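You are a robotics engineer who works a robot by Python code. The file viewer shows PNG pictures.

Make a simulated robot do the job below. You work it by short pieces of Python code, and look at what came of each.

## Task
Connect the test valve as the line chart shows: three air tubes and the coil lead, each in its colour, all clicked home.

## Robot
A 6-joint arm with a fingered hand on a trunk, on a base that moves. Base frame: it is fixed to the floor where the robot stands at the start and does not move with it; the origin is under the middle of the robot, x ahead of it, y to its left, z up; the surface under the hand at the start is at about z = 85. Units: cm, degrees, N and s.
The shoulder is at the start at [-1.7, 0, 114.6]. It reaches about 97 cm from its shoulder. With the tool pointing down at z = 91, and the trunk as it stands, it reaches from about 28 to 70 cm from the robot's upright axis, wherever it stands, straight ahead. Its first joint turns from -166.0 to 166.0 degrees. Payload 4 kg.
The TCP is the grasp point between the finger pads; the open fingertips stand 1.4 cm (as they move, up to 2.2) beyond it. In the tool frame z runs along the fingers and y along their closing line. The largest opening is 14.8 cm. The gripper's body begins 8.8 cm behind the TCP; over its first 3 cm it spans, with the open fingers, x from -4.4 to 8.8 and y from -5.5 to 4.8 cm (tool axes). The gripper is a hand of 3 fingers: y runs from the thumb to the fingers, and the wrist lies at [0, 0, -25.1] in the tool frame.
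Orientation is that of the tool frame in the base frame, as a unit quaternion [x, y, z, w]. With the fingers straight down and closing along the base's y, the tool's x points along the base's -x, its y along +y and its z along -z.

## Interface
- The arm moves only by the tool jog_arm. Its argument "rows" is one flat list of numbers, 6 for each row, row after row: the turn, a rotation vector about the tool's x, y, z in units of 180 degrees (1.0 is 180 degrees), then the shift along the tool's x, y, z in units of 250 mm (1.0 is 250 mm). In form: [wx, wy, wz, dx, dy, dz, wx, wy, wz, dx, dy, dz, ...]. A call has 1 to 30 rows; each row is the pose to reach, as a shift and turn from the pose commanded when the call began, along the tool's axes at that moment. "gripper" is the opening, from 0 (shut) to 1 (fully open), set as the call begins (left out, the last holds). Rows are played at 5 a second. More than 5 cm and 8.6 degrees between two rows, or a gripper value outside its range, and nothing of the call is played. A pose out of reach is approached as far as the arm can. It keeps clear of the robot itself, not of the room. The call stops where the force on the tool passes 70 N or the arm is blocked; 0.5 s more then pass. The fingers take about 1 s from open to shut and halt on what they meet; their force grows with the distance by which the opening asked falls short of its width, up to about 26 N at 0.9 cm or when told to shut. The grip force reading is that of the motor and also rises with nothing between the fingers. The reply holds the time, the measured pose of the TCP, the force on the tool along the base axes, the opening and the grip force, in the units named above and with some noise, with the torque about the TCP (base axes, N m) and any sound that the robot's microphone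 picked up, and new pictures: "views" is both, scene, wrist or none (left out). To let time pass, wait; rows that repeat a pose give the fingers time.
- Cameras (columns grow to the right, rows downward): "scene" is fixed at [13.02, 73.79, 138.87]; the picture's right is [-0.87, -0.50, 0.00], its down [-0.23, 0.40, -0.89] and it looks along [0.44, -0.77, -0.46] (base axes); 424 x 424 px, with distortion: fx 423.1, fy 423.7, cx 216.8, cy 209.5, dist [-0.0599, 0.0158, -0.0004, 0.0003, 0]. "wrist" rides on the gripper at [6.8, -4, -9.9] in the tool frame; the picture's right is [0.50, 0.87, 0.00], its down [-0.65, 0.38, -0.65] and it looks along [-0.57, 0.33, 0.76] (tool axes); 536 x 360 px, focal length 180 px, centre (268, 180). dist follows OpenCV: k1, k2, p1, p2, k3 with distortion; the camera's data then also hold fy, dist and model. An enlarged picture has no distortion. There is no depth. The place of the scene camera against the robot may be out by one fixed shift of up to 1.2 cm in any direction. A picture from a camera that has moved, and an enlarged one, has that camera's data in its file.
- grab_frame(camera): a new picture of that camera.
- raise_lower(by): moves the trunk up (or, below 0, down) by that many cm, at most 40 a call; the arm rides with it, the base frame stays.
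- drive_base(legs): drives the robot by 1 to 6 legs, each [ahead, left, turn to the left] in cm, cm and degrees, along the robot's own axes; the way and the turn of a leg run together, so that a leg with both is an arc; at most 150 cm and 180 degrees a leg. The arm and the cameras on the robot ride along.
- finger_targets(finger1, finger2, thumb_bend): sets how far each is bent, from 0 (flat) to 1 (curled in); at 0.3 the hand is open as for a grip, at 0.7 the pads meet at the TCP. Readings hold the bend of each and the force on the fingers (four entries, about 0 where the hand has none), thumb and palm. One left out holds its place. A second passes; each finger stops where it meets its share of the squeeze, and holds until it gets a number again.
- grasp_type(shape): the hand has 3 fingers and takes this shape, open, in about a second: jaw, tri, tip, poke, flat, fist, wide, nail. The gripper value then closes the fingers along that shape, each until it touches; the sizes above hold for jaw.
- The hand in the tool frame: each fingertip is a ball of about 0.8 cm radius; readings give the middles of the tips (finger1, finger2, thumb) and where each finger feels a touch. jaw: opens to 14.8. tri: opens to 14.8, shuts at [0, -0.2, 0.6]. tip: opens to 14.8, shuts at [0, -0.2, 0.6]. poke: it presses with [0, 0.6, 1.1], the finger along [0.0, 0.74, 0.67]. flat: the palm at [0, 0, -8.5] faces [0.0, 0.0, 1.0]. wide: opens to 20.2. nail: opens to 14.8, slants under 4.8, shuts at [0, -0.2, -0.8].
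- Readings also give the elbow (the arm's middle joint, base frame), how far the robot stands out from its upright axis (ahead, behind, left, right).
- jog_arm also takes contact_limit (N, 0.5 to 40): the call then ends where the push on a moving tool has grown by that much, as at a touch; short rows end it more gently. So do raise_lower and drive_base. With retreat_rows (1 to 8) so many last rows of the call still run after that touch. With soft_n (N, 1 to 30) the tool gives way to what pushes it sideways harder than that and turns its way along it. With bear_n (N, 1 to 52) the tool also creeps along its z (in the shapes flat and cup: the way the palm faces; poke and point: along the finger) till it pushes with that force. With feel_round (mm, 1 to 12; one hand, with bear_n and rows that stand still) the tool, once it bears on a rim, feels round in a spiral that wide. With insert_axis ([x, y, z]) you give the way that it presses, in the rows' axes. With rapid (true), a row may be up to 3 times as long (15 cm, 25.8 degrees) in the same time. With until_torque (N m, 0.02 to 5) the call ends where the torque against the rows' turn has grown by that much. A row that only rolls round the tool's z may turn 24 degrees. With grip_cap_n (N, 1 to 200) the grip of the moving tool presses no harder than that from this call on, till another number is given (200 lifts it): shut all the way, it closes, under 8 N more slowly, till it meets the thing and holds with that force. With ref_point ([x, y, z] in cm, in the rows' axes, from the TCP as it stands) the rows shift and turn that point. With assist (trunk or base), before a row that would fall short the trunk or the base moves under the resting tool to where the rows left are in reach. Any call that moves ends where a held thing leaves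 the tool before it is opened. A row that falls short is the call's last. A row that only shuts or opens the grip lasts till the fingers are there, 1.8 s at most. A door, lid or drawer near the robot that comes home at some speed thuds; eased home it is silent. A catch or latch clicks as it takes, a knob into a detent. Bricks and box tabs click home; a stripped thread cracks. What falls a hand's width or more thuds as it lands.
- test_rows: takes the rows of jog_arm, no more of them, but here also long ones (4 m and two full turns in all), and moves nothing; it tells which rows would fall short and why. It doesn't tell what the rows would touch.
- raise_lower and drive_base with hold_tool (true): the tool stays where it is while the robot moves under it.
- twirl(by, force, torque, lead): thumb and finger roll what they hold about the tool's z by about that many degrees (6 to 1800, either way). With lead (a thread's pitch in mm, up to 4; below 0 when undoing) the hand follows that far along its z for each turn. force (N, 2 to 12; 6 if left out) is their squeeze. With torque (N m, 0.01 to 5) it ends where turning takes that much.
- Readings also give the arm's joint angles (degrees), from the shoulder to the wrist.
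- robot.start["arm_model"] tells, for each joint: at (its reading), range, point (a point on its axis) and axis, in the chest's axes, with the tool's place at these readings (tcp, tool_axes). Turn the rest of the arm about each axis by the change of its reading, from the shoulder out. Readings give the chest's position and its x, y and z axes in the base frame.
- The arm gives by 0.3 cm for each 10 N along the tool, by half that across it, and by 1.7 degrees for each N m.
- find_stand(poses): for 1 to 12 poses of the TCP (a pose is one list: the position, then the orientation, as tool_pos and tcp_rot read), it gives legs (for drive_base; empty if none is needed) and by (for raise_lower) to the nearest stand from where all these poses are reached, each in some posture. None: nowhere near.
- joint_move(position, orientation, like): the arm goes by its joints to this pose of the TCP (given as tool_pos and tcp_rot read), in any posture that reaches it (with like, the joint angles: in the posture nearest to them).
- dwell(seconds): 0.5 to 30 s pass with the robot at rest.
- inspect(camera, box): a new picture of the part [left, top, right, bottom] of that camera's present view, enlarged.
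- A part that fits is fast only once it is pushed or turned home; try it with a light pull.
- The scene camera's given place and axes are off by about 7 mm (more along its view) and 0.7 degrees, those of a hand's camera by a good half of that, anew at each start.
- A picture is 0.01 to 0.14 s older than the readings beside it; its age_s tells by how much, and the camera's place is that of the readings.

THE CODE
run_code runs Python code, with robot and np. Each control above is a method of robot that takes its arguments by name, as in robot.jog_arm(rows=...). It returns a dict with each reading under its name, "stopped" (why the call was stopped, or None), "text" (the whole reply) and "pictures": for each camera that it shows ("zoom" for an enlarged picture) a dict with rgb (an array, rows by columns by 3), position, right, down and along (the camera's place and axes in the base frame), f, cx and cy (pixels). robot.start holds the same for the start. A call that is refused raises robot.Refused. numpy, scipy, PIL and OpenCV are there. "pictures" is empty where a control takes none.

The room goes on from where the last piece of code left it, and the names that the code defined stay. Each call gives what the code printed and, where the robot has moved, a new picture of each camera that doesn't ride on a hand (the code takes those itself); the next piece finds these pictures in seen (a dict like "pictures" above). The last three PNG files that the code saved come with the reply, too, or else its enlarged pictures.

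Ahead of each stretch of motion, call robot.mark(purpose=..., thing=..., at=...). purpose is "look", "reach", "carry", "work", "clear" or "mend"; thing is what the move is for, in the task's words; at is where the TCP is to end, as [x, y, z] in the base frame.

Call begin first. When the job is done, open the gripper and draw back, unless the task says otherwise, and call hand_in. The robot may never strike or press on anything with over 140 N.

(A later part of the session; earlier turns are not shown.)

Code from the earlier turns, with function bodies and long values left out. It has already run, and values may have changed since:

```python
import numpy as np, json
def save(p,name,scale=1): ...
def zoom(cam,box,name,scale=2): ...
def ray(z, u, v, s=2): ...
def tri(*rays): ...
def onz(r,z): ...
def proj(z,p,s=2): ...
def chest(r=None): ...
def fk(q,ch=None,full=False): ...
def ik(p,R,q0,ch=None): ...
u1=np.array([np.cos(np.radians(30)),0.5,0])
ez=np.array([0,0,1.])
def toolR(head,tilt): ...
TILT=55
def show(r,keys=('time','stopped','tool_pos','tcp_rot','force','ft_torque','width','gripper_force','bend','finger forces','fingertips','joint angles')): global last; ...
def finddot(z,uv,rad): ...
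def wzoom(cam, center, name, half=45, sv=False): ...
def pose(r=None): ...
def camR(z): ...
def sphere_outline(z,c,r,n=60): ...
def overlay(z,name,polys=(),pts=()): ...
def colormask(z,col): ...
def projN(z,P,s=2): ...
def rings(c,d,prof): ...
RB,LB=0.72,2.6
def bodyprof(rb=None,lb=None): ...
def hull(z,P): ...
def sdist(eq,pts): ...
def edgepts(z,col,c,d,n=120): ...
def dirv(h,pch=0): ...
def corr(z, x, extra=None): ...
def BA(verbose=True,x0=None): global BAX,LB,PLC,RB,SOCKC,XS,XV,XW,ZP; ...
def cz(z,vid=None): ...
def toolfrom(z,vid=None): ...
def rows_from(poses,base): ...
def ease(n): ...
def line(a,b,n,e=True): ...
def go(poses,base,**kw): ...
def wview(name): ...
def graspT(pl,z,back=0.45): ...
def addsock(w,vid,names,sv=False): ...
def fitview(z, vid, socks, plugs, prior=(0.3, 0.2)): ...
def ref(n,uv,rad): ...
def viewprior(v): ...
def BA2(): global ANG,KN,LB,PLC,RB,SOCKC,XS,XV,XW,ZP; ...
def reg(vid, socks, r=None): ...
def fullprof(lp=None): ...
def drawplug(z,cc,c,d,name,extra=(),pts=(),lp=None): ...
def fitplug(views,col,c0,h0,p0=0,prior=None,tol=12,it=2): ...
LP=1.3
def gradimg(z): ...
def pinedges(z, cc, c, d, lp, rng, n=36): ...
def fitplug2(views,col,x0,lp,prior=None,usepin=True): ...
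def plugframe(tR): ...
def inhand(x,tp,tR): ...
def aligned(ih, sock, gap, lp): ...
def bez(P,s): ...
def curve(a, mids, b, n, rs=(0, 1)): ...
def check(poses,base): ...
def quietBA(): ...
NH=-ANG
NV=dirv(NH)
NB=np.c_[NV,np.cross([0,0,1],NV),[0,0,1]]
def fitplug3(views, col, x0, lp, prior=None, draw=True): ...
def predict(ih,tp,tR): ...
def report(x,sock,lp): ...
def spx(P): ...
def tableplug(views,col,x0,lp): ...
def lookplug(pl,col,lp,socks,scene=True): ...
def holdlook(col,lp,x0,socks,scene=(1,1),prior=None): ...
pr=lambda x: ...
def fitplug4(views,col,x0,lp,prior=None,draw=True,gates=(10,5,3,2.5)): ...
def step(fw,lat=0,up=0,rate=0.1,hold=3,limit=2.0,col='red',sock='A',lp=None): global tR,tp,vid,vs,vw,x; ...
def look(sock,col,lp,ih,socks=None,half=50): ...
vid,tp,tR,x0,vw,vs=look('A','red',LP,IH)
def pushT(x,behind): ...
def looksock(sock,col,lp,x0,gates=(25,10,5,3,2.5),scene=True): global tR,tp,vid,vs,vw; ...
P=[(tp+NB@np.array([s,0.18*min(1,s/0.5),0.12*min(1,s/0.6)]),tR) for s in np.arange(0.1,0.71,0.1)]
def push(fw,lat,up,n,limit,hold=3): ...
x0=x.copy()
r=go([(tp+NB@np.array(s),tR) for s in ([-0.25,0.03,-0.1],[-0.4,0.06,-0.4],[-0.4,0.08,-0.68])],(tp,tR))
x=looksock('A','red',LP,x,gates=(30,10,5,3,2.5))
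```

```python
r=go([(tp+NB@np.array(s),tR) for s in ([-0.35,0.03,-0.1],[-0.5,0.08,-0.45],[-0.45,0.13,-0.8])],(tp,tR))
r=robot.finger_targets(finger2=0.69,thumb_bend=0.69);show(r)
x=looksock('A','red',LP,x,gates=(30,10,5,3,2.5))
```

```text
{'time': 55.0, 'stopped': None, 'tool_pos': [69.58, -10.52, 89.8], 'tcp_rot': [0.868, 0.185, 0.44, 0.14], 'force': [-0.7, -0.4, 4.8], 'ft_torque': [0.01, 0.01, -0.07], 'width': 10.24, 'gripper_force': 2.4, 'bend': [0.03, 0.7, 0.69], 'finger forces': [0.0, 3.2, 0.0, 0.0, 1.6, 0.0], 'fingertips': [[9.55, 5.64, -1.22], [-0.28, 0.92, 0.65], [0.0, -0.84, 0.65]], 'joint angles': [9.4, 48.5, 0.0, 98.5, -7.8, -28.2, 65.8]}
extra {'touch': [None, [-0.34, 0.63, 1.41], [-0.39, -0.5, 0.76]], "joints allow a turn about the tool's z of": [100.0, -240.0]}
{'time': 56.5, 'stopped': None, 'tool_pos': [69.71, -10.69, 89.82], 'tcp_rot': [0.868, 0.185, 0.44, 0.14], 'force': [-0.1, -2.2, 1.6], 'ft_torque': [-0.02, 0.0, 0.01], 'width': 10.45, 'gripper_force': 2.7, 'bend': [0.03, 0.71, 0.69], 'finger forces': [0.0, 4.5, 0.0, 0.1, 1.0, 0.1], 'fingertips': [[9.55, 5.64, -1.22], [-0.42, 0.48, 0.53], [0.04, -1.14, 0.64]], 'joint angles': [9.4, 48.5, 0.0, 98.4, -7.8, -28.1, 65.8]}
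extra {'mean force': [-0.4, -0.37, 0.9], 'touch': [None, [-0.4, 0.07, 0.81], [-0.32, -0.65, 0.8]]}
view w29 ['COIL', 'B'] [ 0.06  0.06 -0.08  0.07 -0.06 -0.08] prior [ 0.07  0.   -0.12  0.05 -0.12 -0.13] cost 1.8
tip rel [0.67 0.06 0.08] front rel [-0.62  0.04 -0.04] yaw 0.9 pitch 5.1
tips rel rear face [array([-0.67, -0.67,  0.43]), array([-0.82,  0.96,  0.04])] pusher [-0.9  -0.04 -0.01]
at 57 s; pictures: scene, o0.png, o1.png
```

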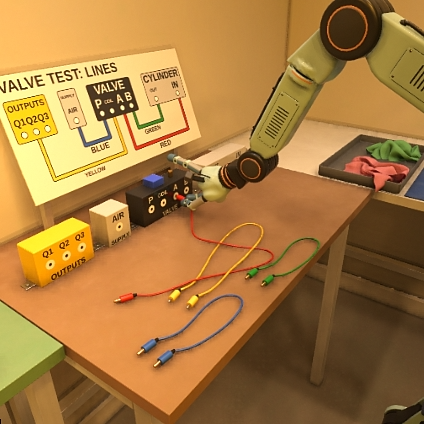

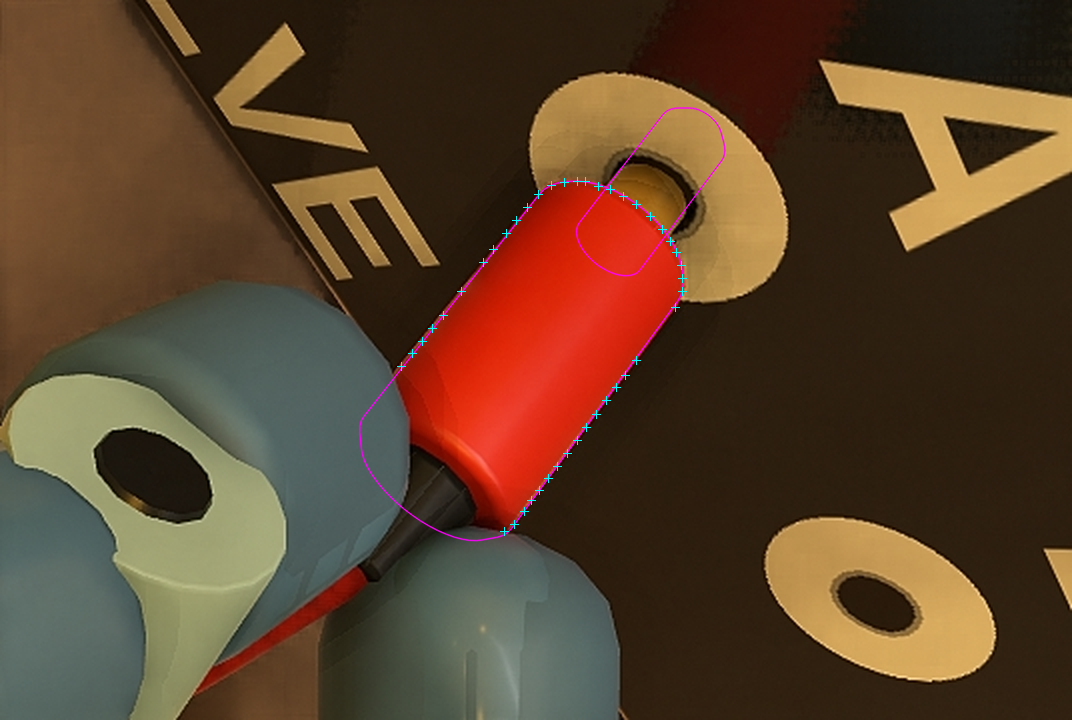

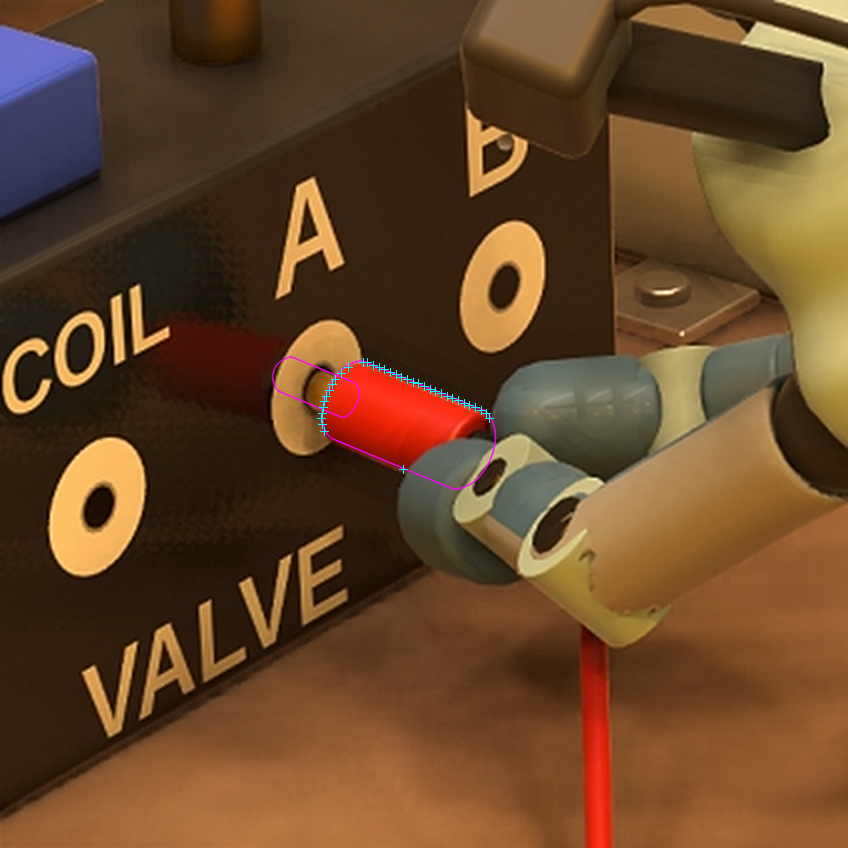

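```python
r=push(1.25,-0.15,0.03,10,15);print(r['text'][-400:])
x0=x.copy();x0[:3]=SOCKC['A']-NV*(LB/2+0.1);x0[3]=NH;x0[4]=1
x=looksock('A','red',LP,x0,gates=(60,30,10,5,3,2.5))
```

```text
{'time': 59.0, 'stopped': "stopped in row 9: the force on the tool changed by as much as was asked; the commanded pose now lies on the row's line, as far along as the tool got", 'tool_pos': [69.87, -10.8, 89.84], 'tcp_rot': [0.87, 0.184, 0.436, 0.139], 'force': [-4.5, 0.2, 3.0], 'ft_torque': [0.0, 0.04, -0.04], 'width': 10.29, 'gripper_force': 3.6, 'bend': [0.03, 0.69, 0.69], 'finger forces': [0.0, 4.3, 0.0, 0.0, 2.8, 0.0], 'fingertips': [[9.55, 5.64, -1.22], [-0.67, 0.67, 0.53], [-0.05, -0.97, 0.65]], 'joint angles': [9.5, 48.7, 0.0, 97.5, -7.9, -26.9, 66.1]}
extra {'touch': [None, [-0.32, 0.38, 0.97], [-0.21, -0.52, 0.8]], "joints allow a turn about the tool's z of": [100.0, -240.0], 'stopped in row 9': "the force on the tool changed by as much as was asked; the commanded pose now lies on the row's line, as far along as the tool got"}
force (socket axes) [-4.5  -0.26  3.  ]
[]
, -240.0]
trunk travel left (down, up): [-29.4, 2.3]
robot x, y, heading: [0.23, 0.36, -0.1]
stands out: [76.2, 26.2, 34.5, 26.0]
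chest position: [-4.78, 0.03, 114.95]
chest axes: [[0.9943, 0.0, -0.1071], [0.0, 1.0, -0.0001], [0.1071, 0.0001, 0.9943]]
stopped in row 9: the force on the tool changed by as much as was asked; the commanded pose now lies on the row's line, as far along as the tool got
view w30 ['COIL', 'B'] [ 0.18  0.13 -0.08  0.08 -0.   -0.  ] prior [ 0.14  0.1  -0.09  0.09  0.02 -0.01] cost 2.1
tip rel [0.68 0.06 0.09] front rel [-0.61 -0.04 -0.04] yaw 4.4 pitch 5.7
tips rel rear face [array([-0.55, -0.85,  0.35]), array([-0.62,  0.88,  0.06])] pusher [-0.71  0.07  0.01]
at 59 s; pictures: scene, o0.png, o1.png
```

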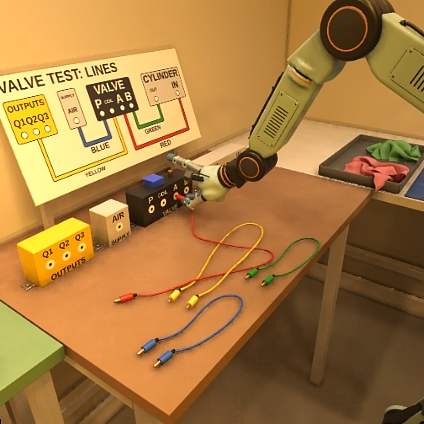

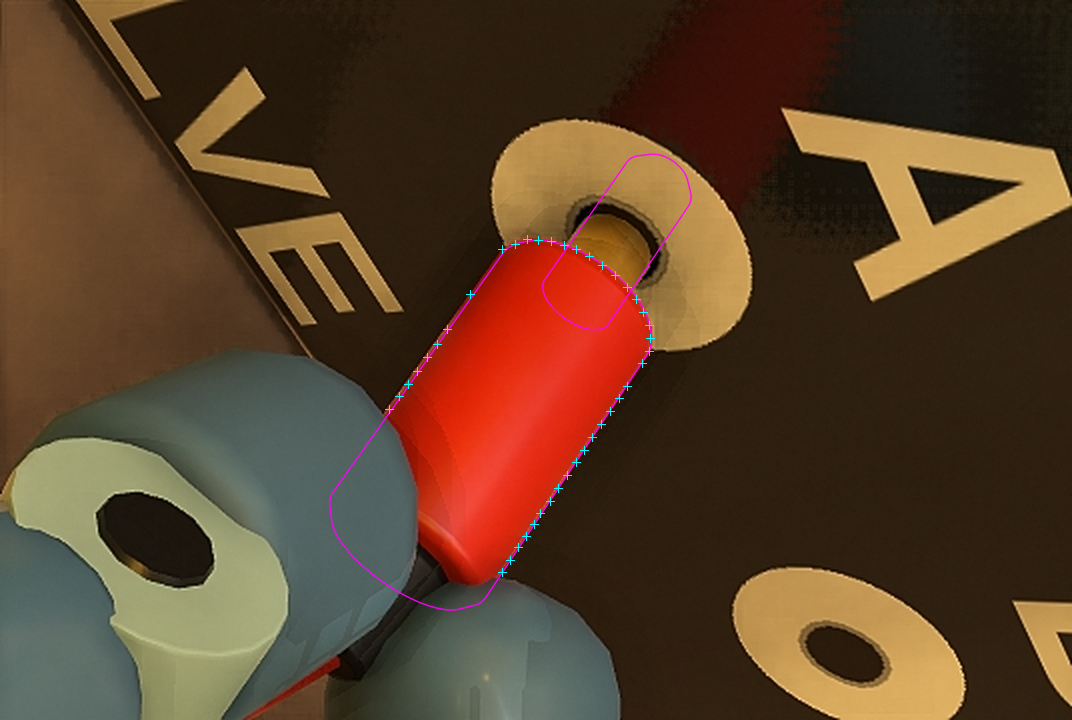

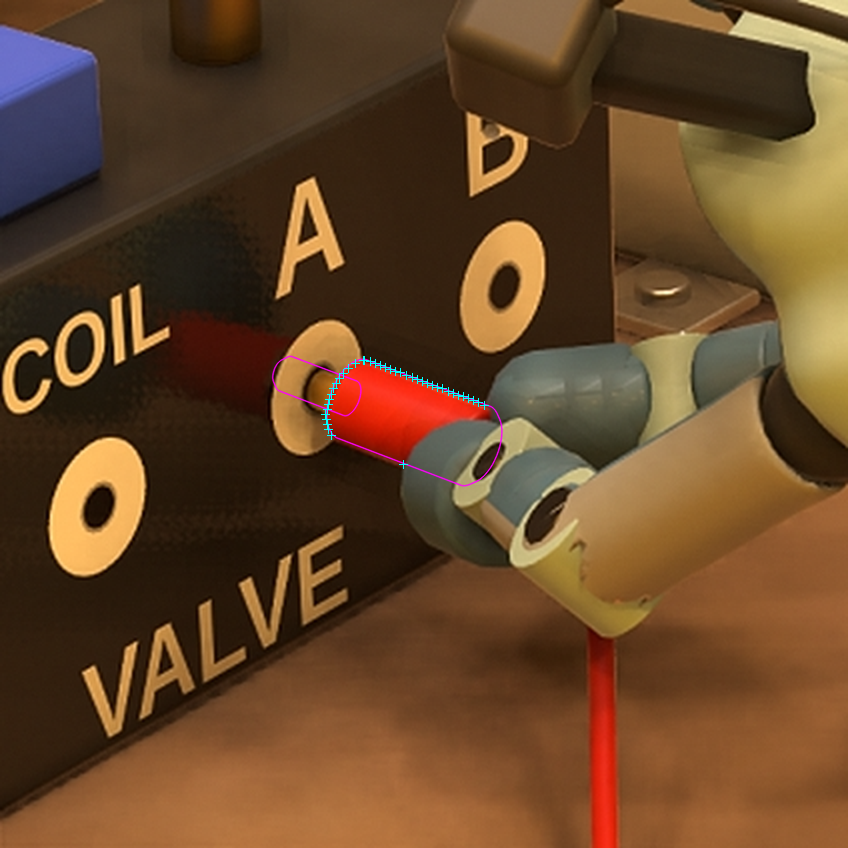

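```python
r=push(0.02,0.2,0.36,3,8)
x0=x.copy();x0[:3]+=NB@np.array([0,0.1,0.1]);x0[3]=NH+1;x0[4]=2
x=looksock('A','red',LP,x0,gates=(60,30,10,5,3,2.5))
```

```text
{'time': 60.5, 'stopped': None, 'tool_pos': [69.77, -10.5, 90.02], 'tcp_rot': [0.869, 0.186, 0.439, 0.136], 'force': [-7.4, -0.6, 0.5], 'ft_torque': [0.02, 0.09, -0.1], 'width': 10.16, 'gripper_force': 4.4, 'bend': [0.03, 0.68, 0.69], 'finger forces': [0.0, 8.1, 0.0, 0.0, 1.6, 0.1], 'fingertips': [[9.55, 5.64, -1.22], [-0.72, 0.84, 0.81], [-0.01, -0.81, 0.49]], 'joint angles': [9.5, 48.3, 0.0, 97.9, -9.0, -27.2, 66.9]}
extra {'mean force': [-6.16, -1.02, 0.55], 'touch': [None, [-0.48, 0.46, 1.1], [-0.41, -0.44, 0.7]], "joints allow a turn about the tool's z of": [100.0, -240.0]}
force (socket axes) [-6.02 -1.64  0.55]
[]
view w31 ['COIL', 'B'] [ 0.02  0.05 -0.05  0.02 -0.05 -0.03] prior [-0.06  0.1  -0.13  0.04 -0.08 -0.06] cost 1.2
tip rel [0.68 0.08 0.06] front rel [-0.62  0.02 -0.01] yaw 3.1 pitch 3.4
tips rel rear face [array([-0.35, -0.92,  0.36]), array([-0.74,  0.87,  0.39])] pusher [-0.77  0.17  0.15]
at 60 s; pictures: scene, o0.png, o1.png
```

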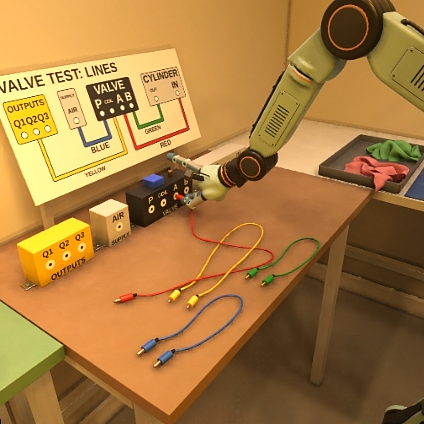

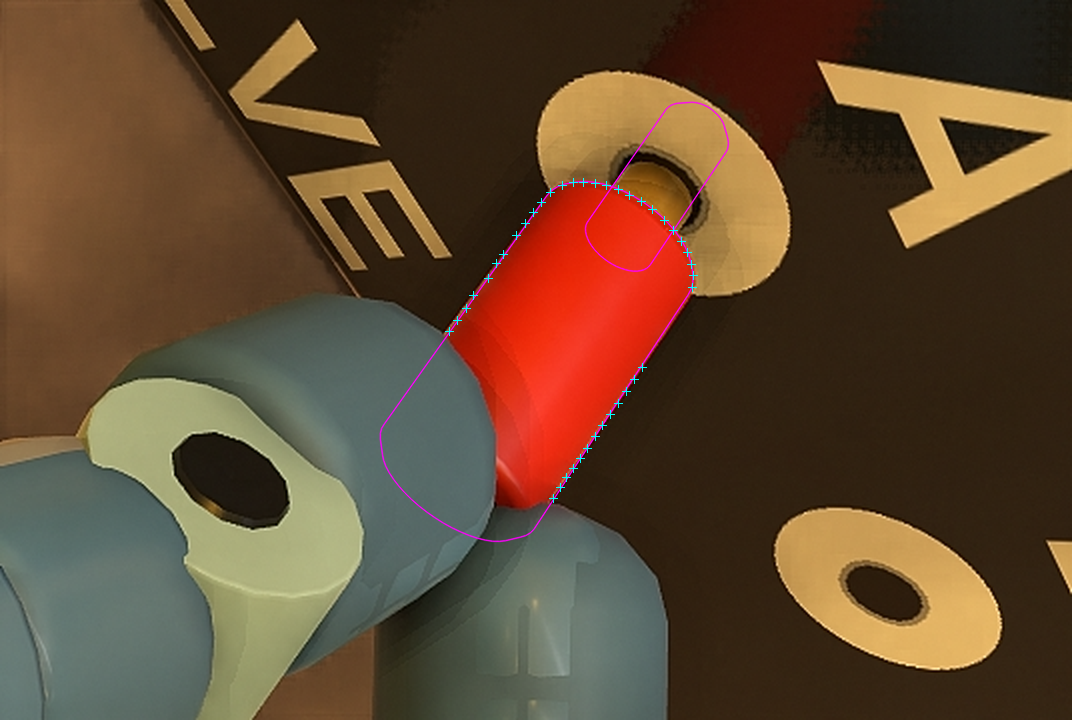

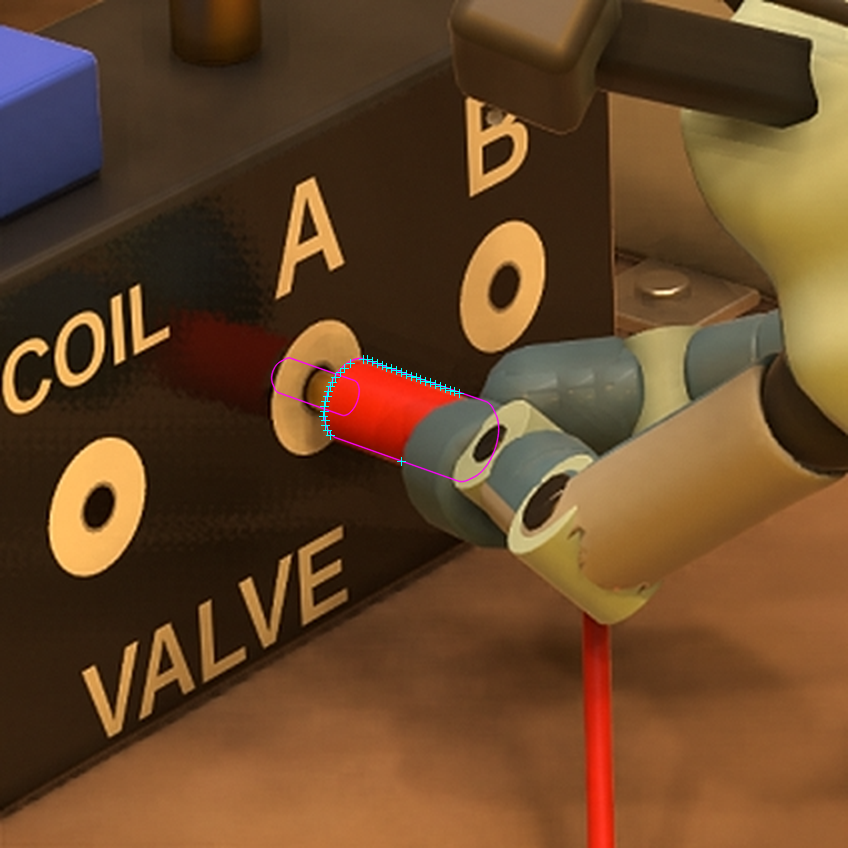

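```python
r=robot.finger_targets(finger2=0.655,thumb_bend=0.655);show(r)
PUSH=-0.6*u1+0.6*ez
R=toolR(NH,TILT);rearS=-0.62-LB
T=(SOCKC['A']+NB@np.array([rearS-1.7,-0.03,-0.28])-R@PUSH,R)
r=go(line((tp,tR),T,3),(tp,tR))
r=robot.finger_targets(finger2=0.68,thumb_bend=0.68);show(r)
x=looksock('A','red',LP,x,gates=(30,10,5,3,2.5))
```

```text
{'time': 61.5, 'stopped': None, 'tool_pos': [70.14, -10.56, 89.89], 'tcp_rot': [0.868, 0.186, 0.44, 0.136], 'force': [-0.7, 0.5, 0.2], 'ft_torque': [0.02, 0.0, 0.02], 'width': 10.69, 'gripper_force': 0.0, 'bend': [0.03, 0.64, 0.65], 'finger forces': [0.0, 0.0, 0.0, 0.0, 0.0, 0.0], 'fingertips': [[9.55, 5.64, -1.22], [-1.52, 0.98, 0.69], [-0.05, -1.69, 0.61]], 'joint angles': [9.5, 48.5, 0.0, 97.4, -9.3, -27.2, 67.2]}
extra {'mean force': [-1.96, -0.09, 0.34]}
{'time': 62.3, 'stopped': None, 'tool_pos': [69.25, -10.67, 89.8], 'tcp_rot': [0.867, 0.185, 0.44, 0.142], 'force': [-0.1, -0.5, -0.4], 'ft_torque': [0.0, 0.0, -0.04], 'width': 10.69, 'gripper_force': 0.1, 'bend': [0.03, 0.65, 0.65], 'finger forces': [0.0, 0.0, 0.1, 0.0, 0.1, 0.1], 'fingertips': [[9.55, 5.64, -1.22], [-1.54, 0.92, 0.6], [-0.05, -1.69, 0.61]], 'joint angles': [9.4, 48.2, 0.0, 99.6, -7.2, -29.2, 65.2]}
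extra {"joints allow a turn about the tool's z of": [100.0, -230.0]}
{'time': 63.2, 'stopped': None, 'tool_pos': [69.23, -10.65, 89.78], 'tcp_rot': [0.867, 0.185, 0.44, 0.142], 'force': [-0.9, 1.1, 0.0], 'ft_torque': [-0.01, -0.01, 0.01], 'width': 10.46, 'gripper_force': 0.4, 'bend': [0.03, 0.68, 0.68], 'finger forces': [0.0, 0.3, 0.0, 0.1, 0.0, 0.1], 'fingertips': [[9.55, 5.64, -1.22], [-1.05, 0.6, 0.6], [0.02, -1.32, 0.57]], 'joint angles': [9.4, 48.2, 0.0, 99.6, -7.1, -29.1, 65.2]}
extra {'mean force': [0.08, 0.37, 0.12]}
view w32 ['COIL', 'B'] [ 0.13  0.03 -0.1   0.05  0.01 -0.05] prior [ 0.16 -0.06 -0.09 -0.01  0.04 -0.08] cost 2.0
tip rel [0.65 0.08 0.08] front rel [-0.65  0.    0.03] yaw 3.6 pitch 2.3
tips rel rear face [array([-1.37, -0.92, -0.27]), array([-1.41,  1.28, -0.28])] pusher [-1.37  0.12 -0.26]
at 63 s; pictures: scene, o0.png, o1.png
```

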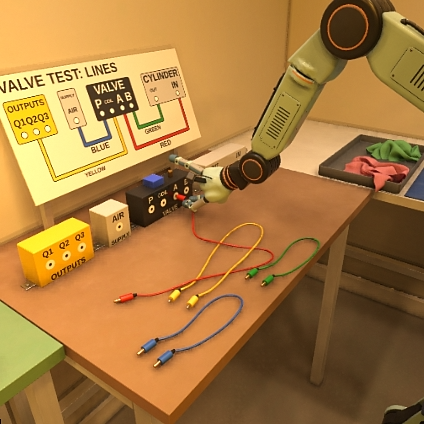

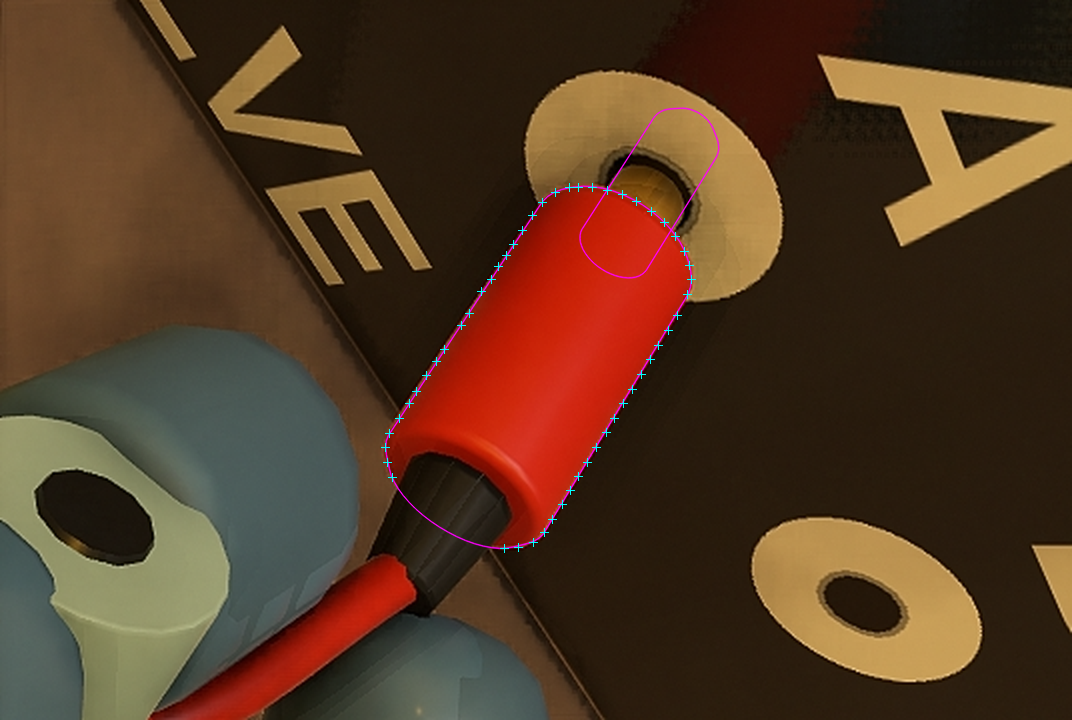

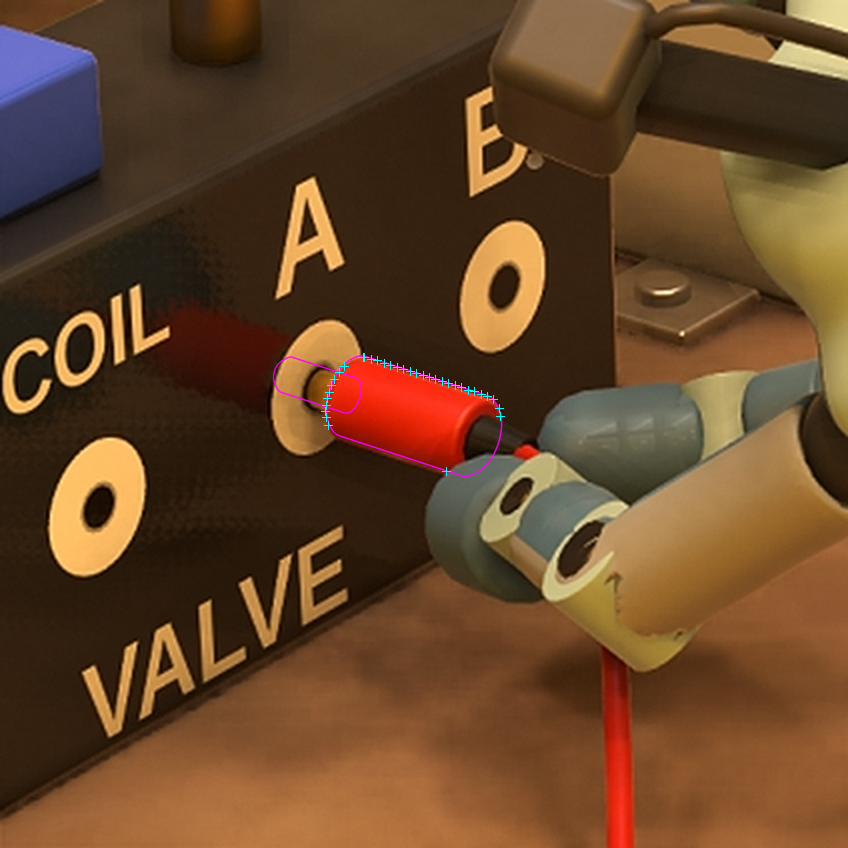

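```python
r=push(1.3,0.0,0.23,9,12);print(r['text'][-300:])
x0=x.copy();x0[:3]=SOCKC['A']-NV*(LB/2+0.3);x0[3]=NH;x0[4]=1
x=looksock('A','red',LP,x0,gates=(60,30,10,5,3,2.5))
```

```text
{'time': 65.8, 'stopped': None, 'tool_pos': [70.22, -10.68, 89.94], 'tcp_rot': [0.867, 0.186, 0.439, 0.145], 'force': [-6.5, 1.5, 0.4], 'ft_torque': [0.02, 0.09, 0.03], 'width': 10.38, 'gripper_force': 3.2, 'bend': [0.03, 0.67, 0.68], 'finger forces': [0.0, 3.5, 0.0, 0.0, 4.2, 0.1], 'fingertips': [[9.55, 5.64, -1.22], [-1.09, 0.46, 0.69], [-0.01, -1.25, 0.61]], 'joint angles': [9.2, 48.8, 0.0, 97.3, -6.6, -27.4, 64.6]}
extra {'mean force': [-7.25, 0.8, -0.03], 'touch': [None, [-0.61, 0.4, 1.06], [0.0, -0.73, 1.01]], "joints allow a turn about the tool's z of": [100.0, -230.0]}
force (socket axes) [-7.29  0.06 -0.03]
[]
joints allow a turn about the tool's z of: [100.0, -230.0]
trunk travel left (down, up): [-29.4, 2.3]
robot x, y, heading: [0.22, 0.36, -0.1]
stands out: [76.4, 26.2, 34.5, 26.0]
chest position: [-4.71, 0.02, 115.06]
chest axes: [[0.9942, 0.0, -0.1074], [0.0, 1.0, -0.0001], [0.1074, 0.0001, 0.9942]]
view w33 ['COIL', 'B'] [ 0.16 -0.02 -0.11 -0.02  0.03  0.01] prior [ 0.15 -0.05 -0.23 -0.03  0.11 -0.03] cost 2.3
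tip rel [0.77 0.02 0.02] front rel [-0.53 -0.01  0.04] yaw 1.3 pitch -1.0
tips rel rear face [array([-0.43, -0.9 , -0.27]), array([-0.45,  1.12, -0.17])] pusher [-0.44  0.04 -0.13]
at 66 s; pictures: scene, o0.png, o1.png
```

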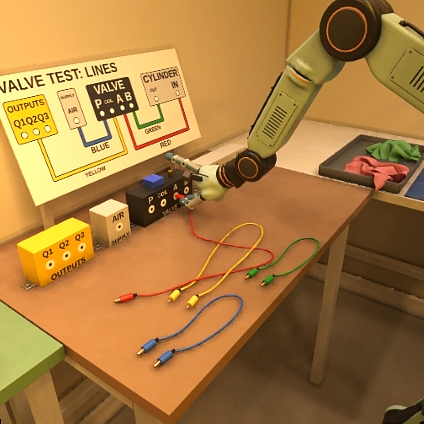

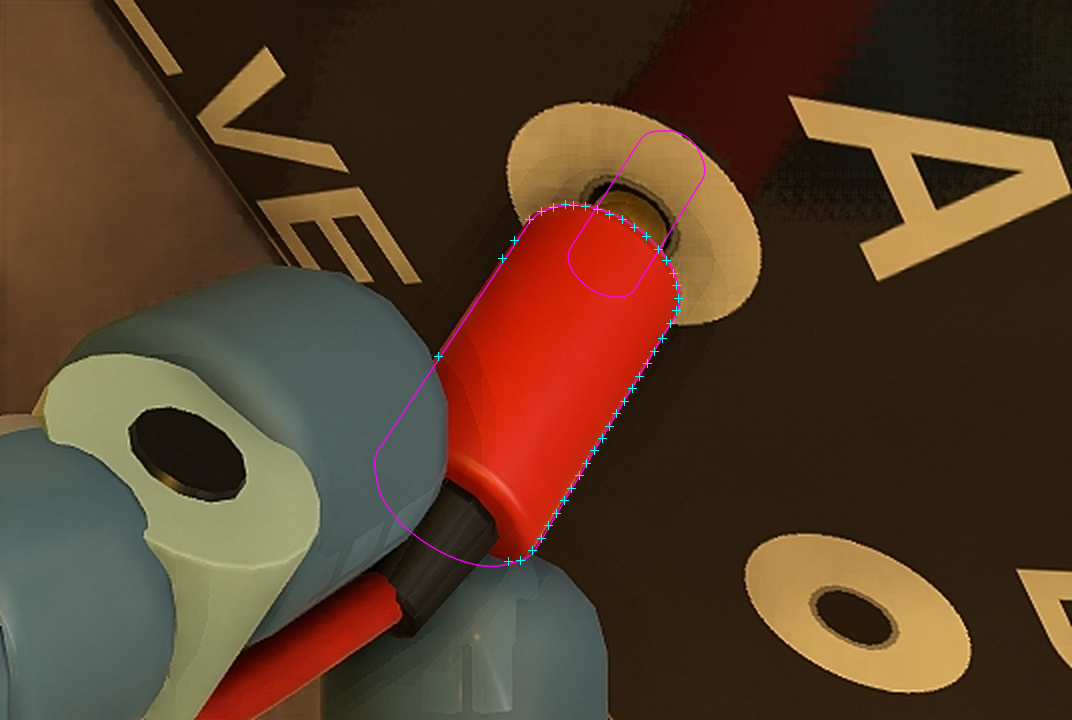

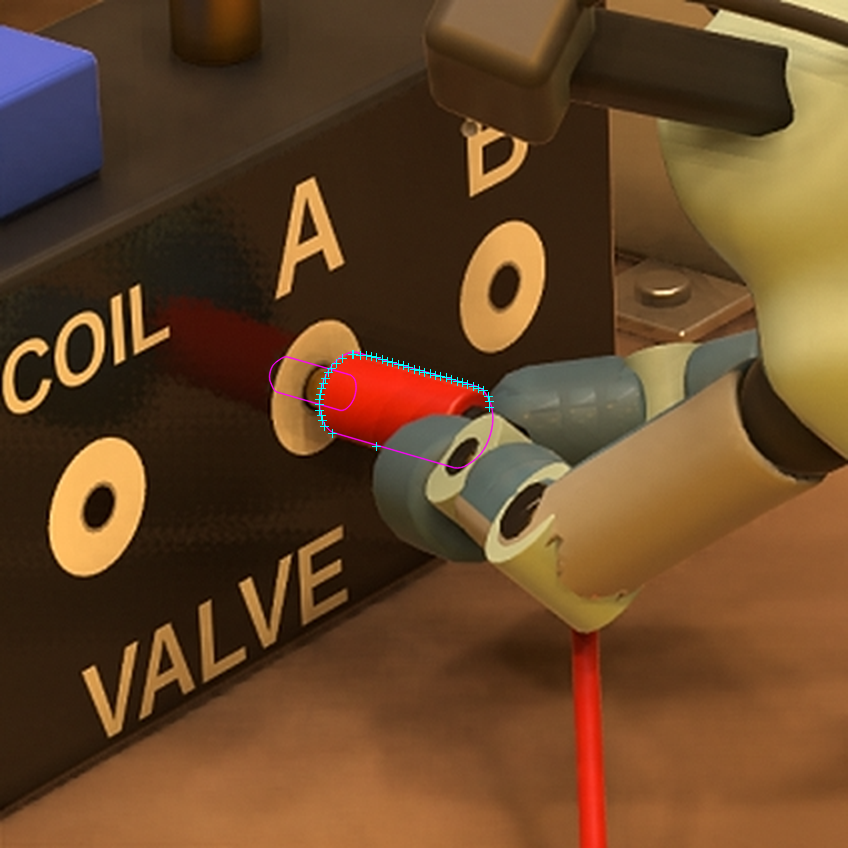

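```python
r=push(0.9,0.0,0.03,8,14);print(r['text'][-300:])
x0=x.copy();x0[:3]=SOCKC['A']-NV*(LB/2+0.1);x0[3]=NH;x0[4]=0
x=looksock('A','red',LP,x0,gates=(60,30,10,5,3,2.5))
```

```text
{'time': 68.5, 'stopped': None, 'tool_pos': [71.18, -10.72, 89.9], 'tcp_rot': [0.867, 0.186, 0.439, 0.144], 'force': [-0.9, 1.2, -0.1], 'ft_torque': [0.01, 0.0, 0.01], 'width': 10.46, 'gripper_force': 2.5, 'bend': [0.03, 0.66, 0.69], 'finger forces': [0.0, 2.8, 0.1, 0.0, 2.1, 0.0], 'fingertips': [[9.55, 5.64, -1.22], [-1.39, 0.56, 0.72], [-0.05, -1.27, 0.65]], 'joint angles': [9.1, 49.8, 0.0, 94.8, -7.0, -25.9, 65.0]}
extra {'mean force': [-0.72, 1.67, 0.23], 'touch': [None, [-0.87, 0.3, 0.5], [-0.19, -0.66, 0.6]], "joints allow a turn about the tool's z of": [100.0, -230.0]}
force (socket axes) [-0.89  1.59  0.23]
[]
joints allow a turn about the tool's z of: [100.0, -230.0]
trunk travel left (down, up): [-29.4, 2.3]
robot x, y, heading: [0.21, 0.37, -0.1]
stands out: [77.5, 26.1, 34.5, 26.0]
chest position: [-4.72, 0.06, 115.01]
chest axes: [[0.9941, 0.0, -0.1081], [0.0, 1.0, -0.0003], [0.1081, 0.0003, 0.9941]]
view w34 ['COIL', 'B'] [ 0.03  0.09 -0.1   0.03 -0.01 -0.01] prior [-0.06 -0.01 -0.09  0.03 -0.01 -0.1 ] cost 1.9
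tip rel [0.85 0.04 0.01] front rel [-0.45 -0.03  0.07] yaw 3.2 pitch -2.4
tips rel rear face [array([ 0.42, -0.9 , -0.71]), array([ 0.5 ,  1.36, -0.47])] pusher [ 0.5   0.29 -0.38]
at 69 s; pictures: scene, o0.png, o1.png
```

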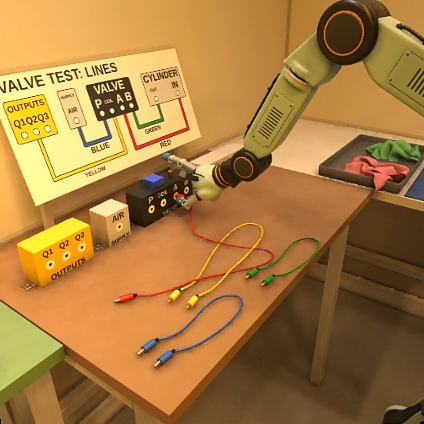

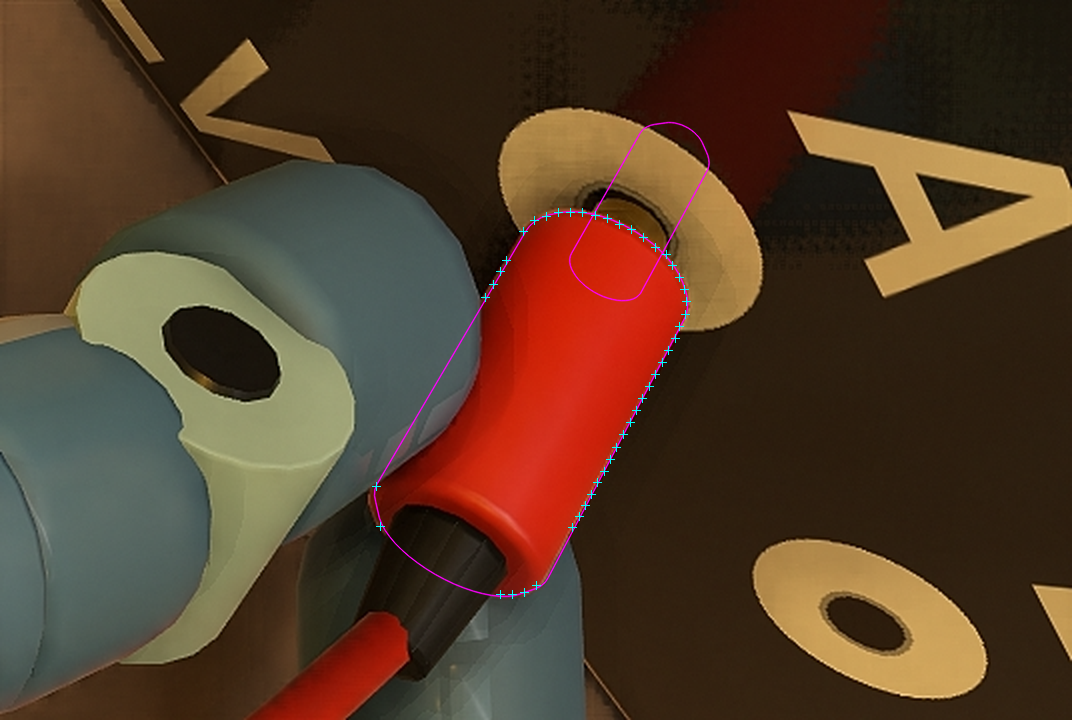

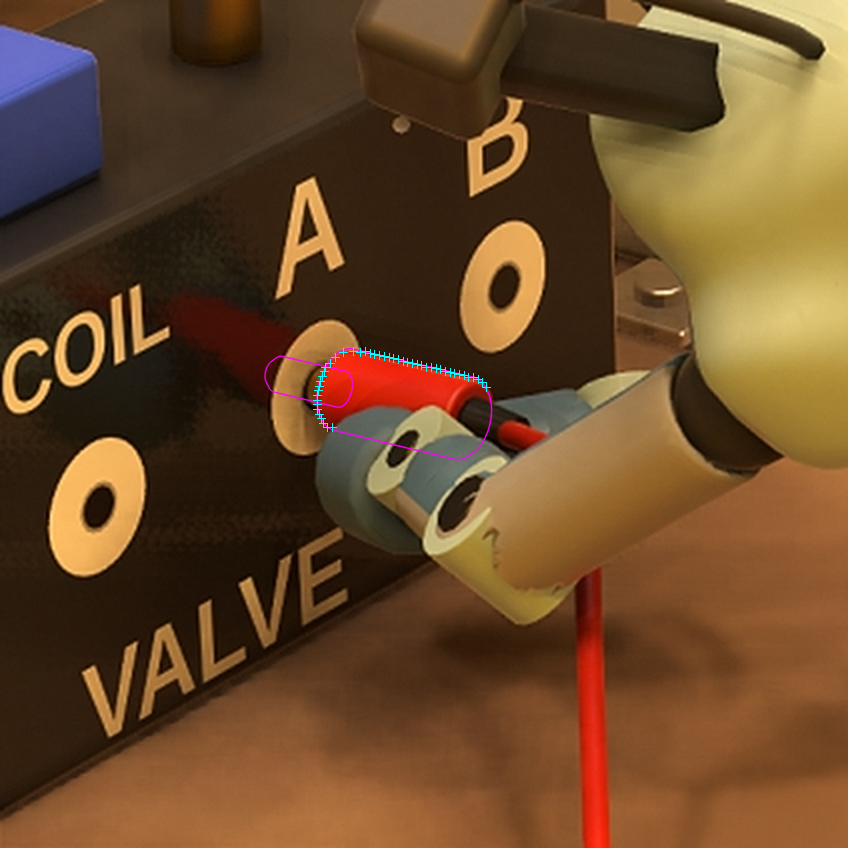

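```python
r=robot.finger_targets(finger2=0.64,thumb_bend=0.64);show(r)
PUSH=-0.5*u1+0.6*ez
R=toolR(NH,TILT);rearS=-0.5-LB
T=(SOCKC['A']+NB@np.array([rearS-2.0,0.0,0.05])-R@PUSH,R)
r=go(line((tp,tR),T,4),(tp,tR))
r=robot.finger_targets(finger2=0.692,thumb_bend=0.695);show(r)
x=looksock('A','red',LP,x,gates=(30,10,5,3,2.5))
```

```text
{'time': 69.7, 'stopped': None, 'tool_pos': [71.38, -10.78, 89.84], 'tcp_rot': [0.867, 0.187, 0.439, 0.144], 'force': [-0.4, -0.8, -0.3], 'ft_torque': [0.01, -0.02, -0.03], 'width': 10.84, 'gripper_force': 0.1, 'bend': [0.03, 0.64, 0.64], 'finger forces': [0.0, 0.0, 0.1, 0.0, 0.1, 0.0], 'fingertips': [[9.55, 5.64, -1.22], [-1.72, 0.82, 0.61], [-0.01, -1.91, 0.53]], 'joint angles': [9.2, 49.7, 0.0, 94.7, -7.0, -25.8, 65.0]}
extra {'mean force': [-0.37, -0.05, 0.62]}
{'time': 70.8, 'stopped': None, 'tool_pos': [68.87, -10.58, 90.11], 'tcp_rot': [0.866, 0.186, 0.44, 0.145], 'force': [1.6, 1.0, -0.4], 'ft_torque': [-0.01, -0.01, -0.01], 'width': 10.82, 'gripper_force': 0.0, 'bend': [0.03, 0.64, 0.64], 'finger forces': [0.1, 0.1, 0.0, 0.0, 0.0, 0.0], 'fingertips': [[9.55, 5.64, -1.22], [-1.6, 0.91, 0.55], [-0.01, -1.91, 0.53]], 'joint angles': [9.4, 47.2, 0.0, 100.7, -6.6, -29.4, 64.3]}
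extra {"joints allow a turn about the tool's z of": [100.0, -230.0]}
{'time': 71.7, 'stopped': None, 'tool_pos': [68.83, -10.53, 90.11], 'tcp_rot': [0.867, 0.187, 0.439, 0.144], 'force': [-1.5, 0.8, 0.4], 'ft_torque': [0.04, 0.02, -0.02], 'width': 10.34, 'gripper_force': 0.2, 'bend': [0.03, 0.69, 0.69], 'finger forces': [0.1, 0.0, 0.1, 0.1, 0.0, 0.1], 'fingertips': [[9.55, 5.64, -1.22], [-1.0, 0.45, 0.68], [0.04, -1.05, 0.72]], 'joint angles': [9.4, 47.2, 0.0, 100.8, -6.6, -29.3, 64.4]}
extra {'mean force': [-0.72, 0.64, -0.2]}
view w35 ['COIL', 'B'] [ 0.01  0.09 -0.04  0.05  0.02 -0.01] prior [ 0.05  0.14 -0.21  0.08  0.07  0.06] cost 2.6
tip rel [0.78 0.06 0.05] front rel [-0.52 -0.01  0.08] yaw 3.3 pitch -1.3
tips rel rear face [array([-1.86, -0.83, -0.04]), array([-1.74,  0.99,  0.05])] pusher [-1.85  0.06  0.11]
at 72 s; pictures: scene, o0.png, o1.png
```

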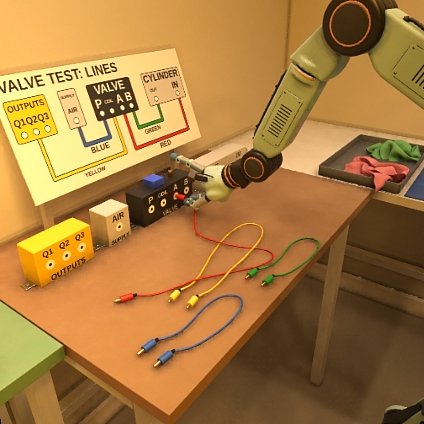

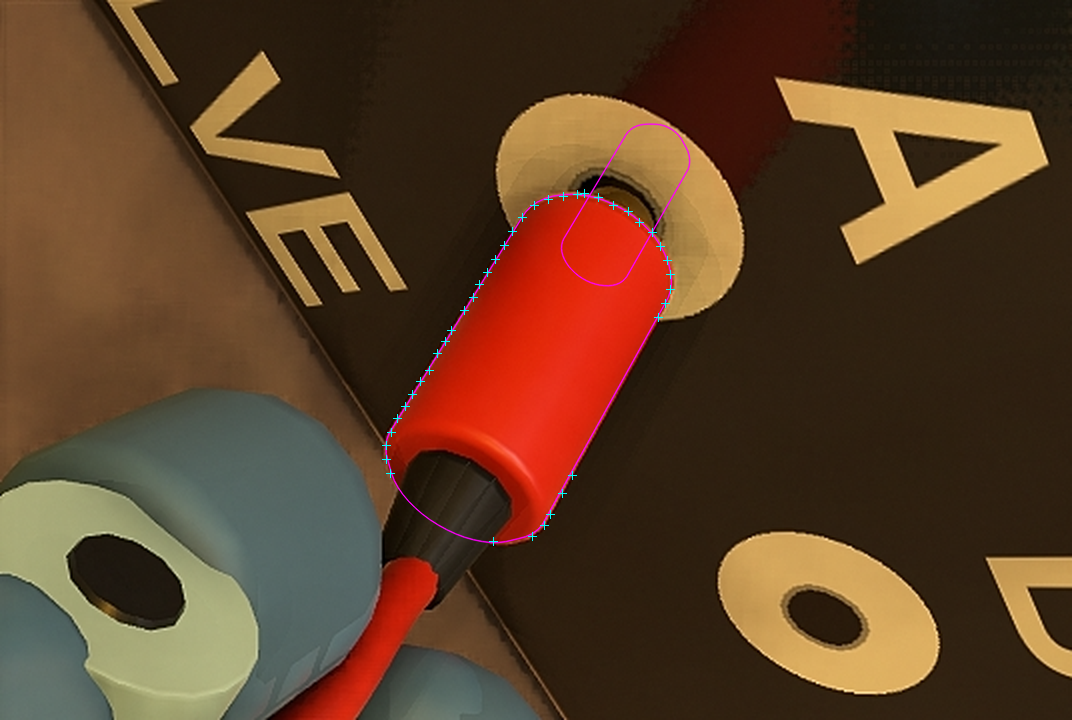

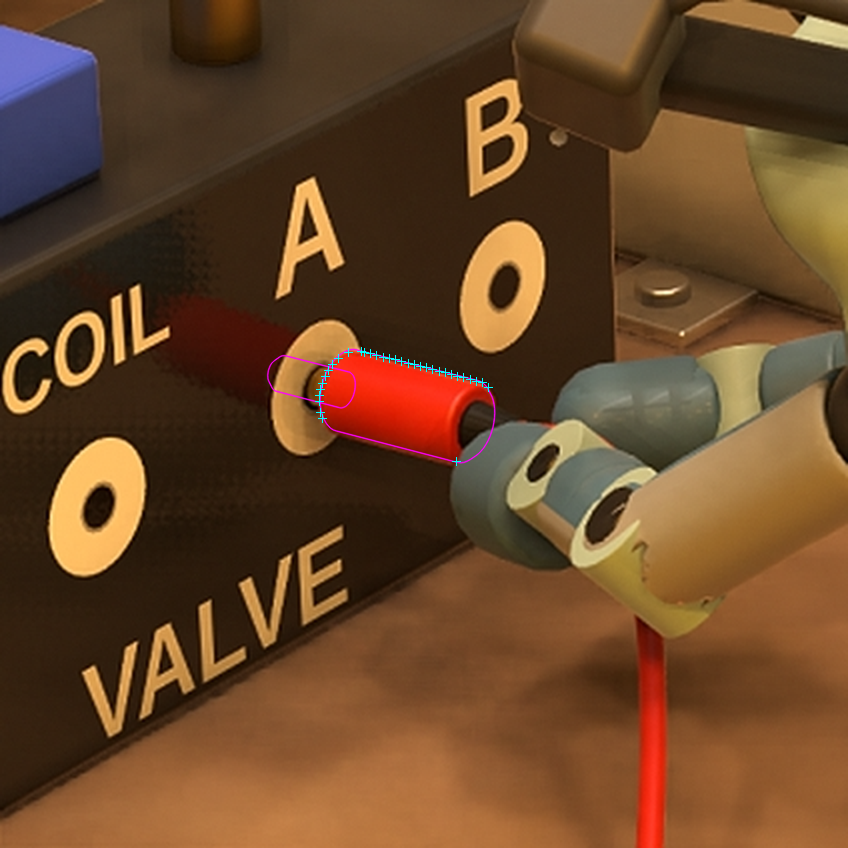

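```python
def push2(S,lat,up,limit,hold=3,**kw):
    P=[(tp+NB@np.array([s,lat*min(1,(i+1)/3),up*min(1,(i+1)/3)]),tR) for i,s in enumerate(S)]
    r=go(P+[P[-1]]*hold,(tp,tR),contact_limit=limit,**kw)
    print('force (socket axes)',NB.T@np.array(r.get('mean force',r['force'])))
    print([l for l in r['text'].split('\n') if any(k in l for k in ('sound','click','heard','microphone'))])
    return r
r=push2([0.4,0.8,1.1,1.3,1.45,1.6,1.75,1.9,2.0],0.05,-0.08,16)
x0=x.copy();x0[:3]=SOCKC['A']-NV*(LB/2+0.4);x0[3]=NH;x0[4]=0
x=looksock('A','red',LP,x0,gates=(60,30,10,5,3,2.5))
```

```text
{'time': 74.4, 'stopped': None, 'tool_pos': [70.33, -10.7, 89.95], 'tcp_rot': [0.868, 0.186, 0.438, 0.142], 'force': [-11.8, 2.3, 0.2], 'ft_torque': [0.01, 0.1, -0.01], 'width': 10.24, 'gripper_force': 7.9, 'bend': [0.03, 0.68, 0.69], 'finger forces': [0.0, 7.3, 0.0, 0.0, 9.1, 0.1], 'fingertips': [[9.55, 5.64, -1.22], [-0.88, 0.7, 0.74], [-0.01, -0.91, 0.55]], 'joint angles': [9.3, 48.7, 0.0, 96.9, -7.6, -26.6, 65.6]}
extra {'mean force': [-11.92, 2.12, 0.15], 'touch': [None, [-0.53, 0.39, 0.96], [-0.09, -0.45, 0.87]], "joints allow a turn about the tool's z of": [100.0, -230.0]}
force (socket axes) [-12.07   0.9    0.15]
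[]
view w36 ['COIL', 'B'] [ 0.05  0.03 -0.11  0.02 -0.05 -0.05] prior [ 0.09 -0.   -0.29 -0.01 -0.09 -0.05] cost 2.6
tip rel [ 0.94  0.   -0.01] front rel [-0.36 -0.05  0.  ] yaw 2.3 pitch -0.4
tips rel rear face [array([-0.33, -0.94,  0.08]), array([-0.52,  0.89,  0.15])] pusher [-0.5   0.11  0.09]
at 74 s; pictures: scene, o0.png, o1.png
```

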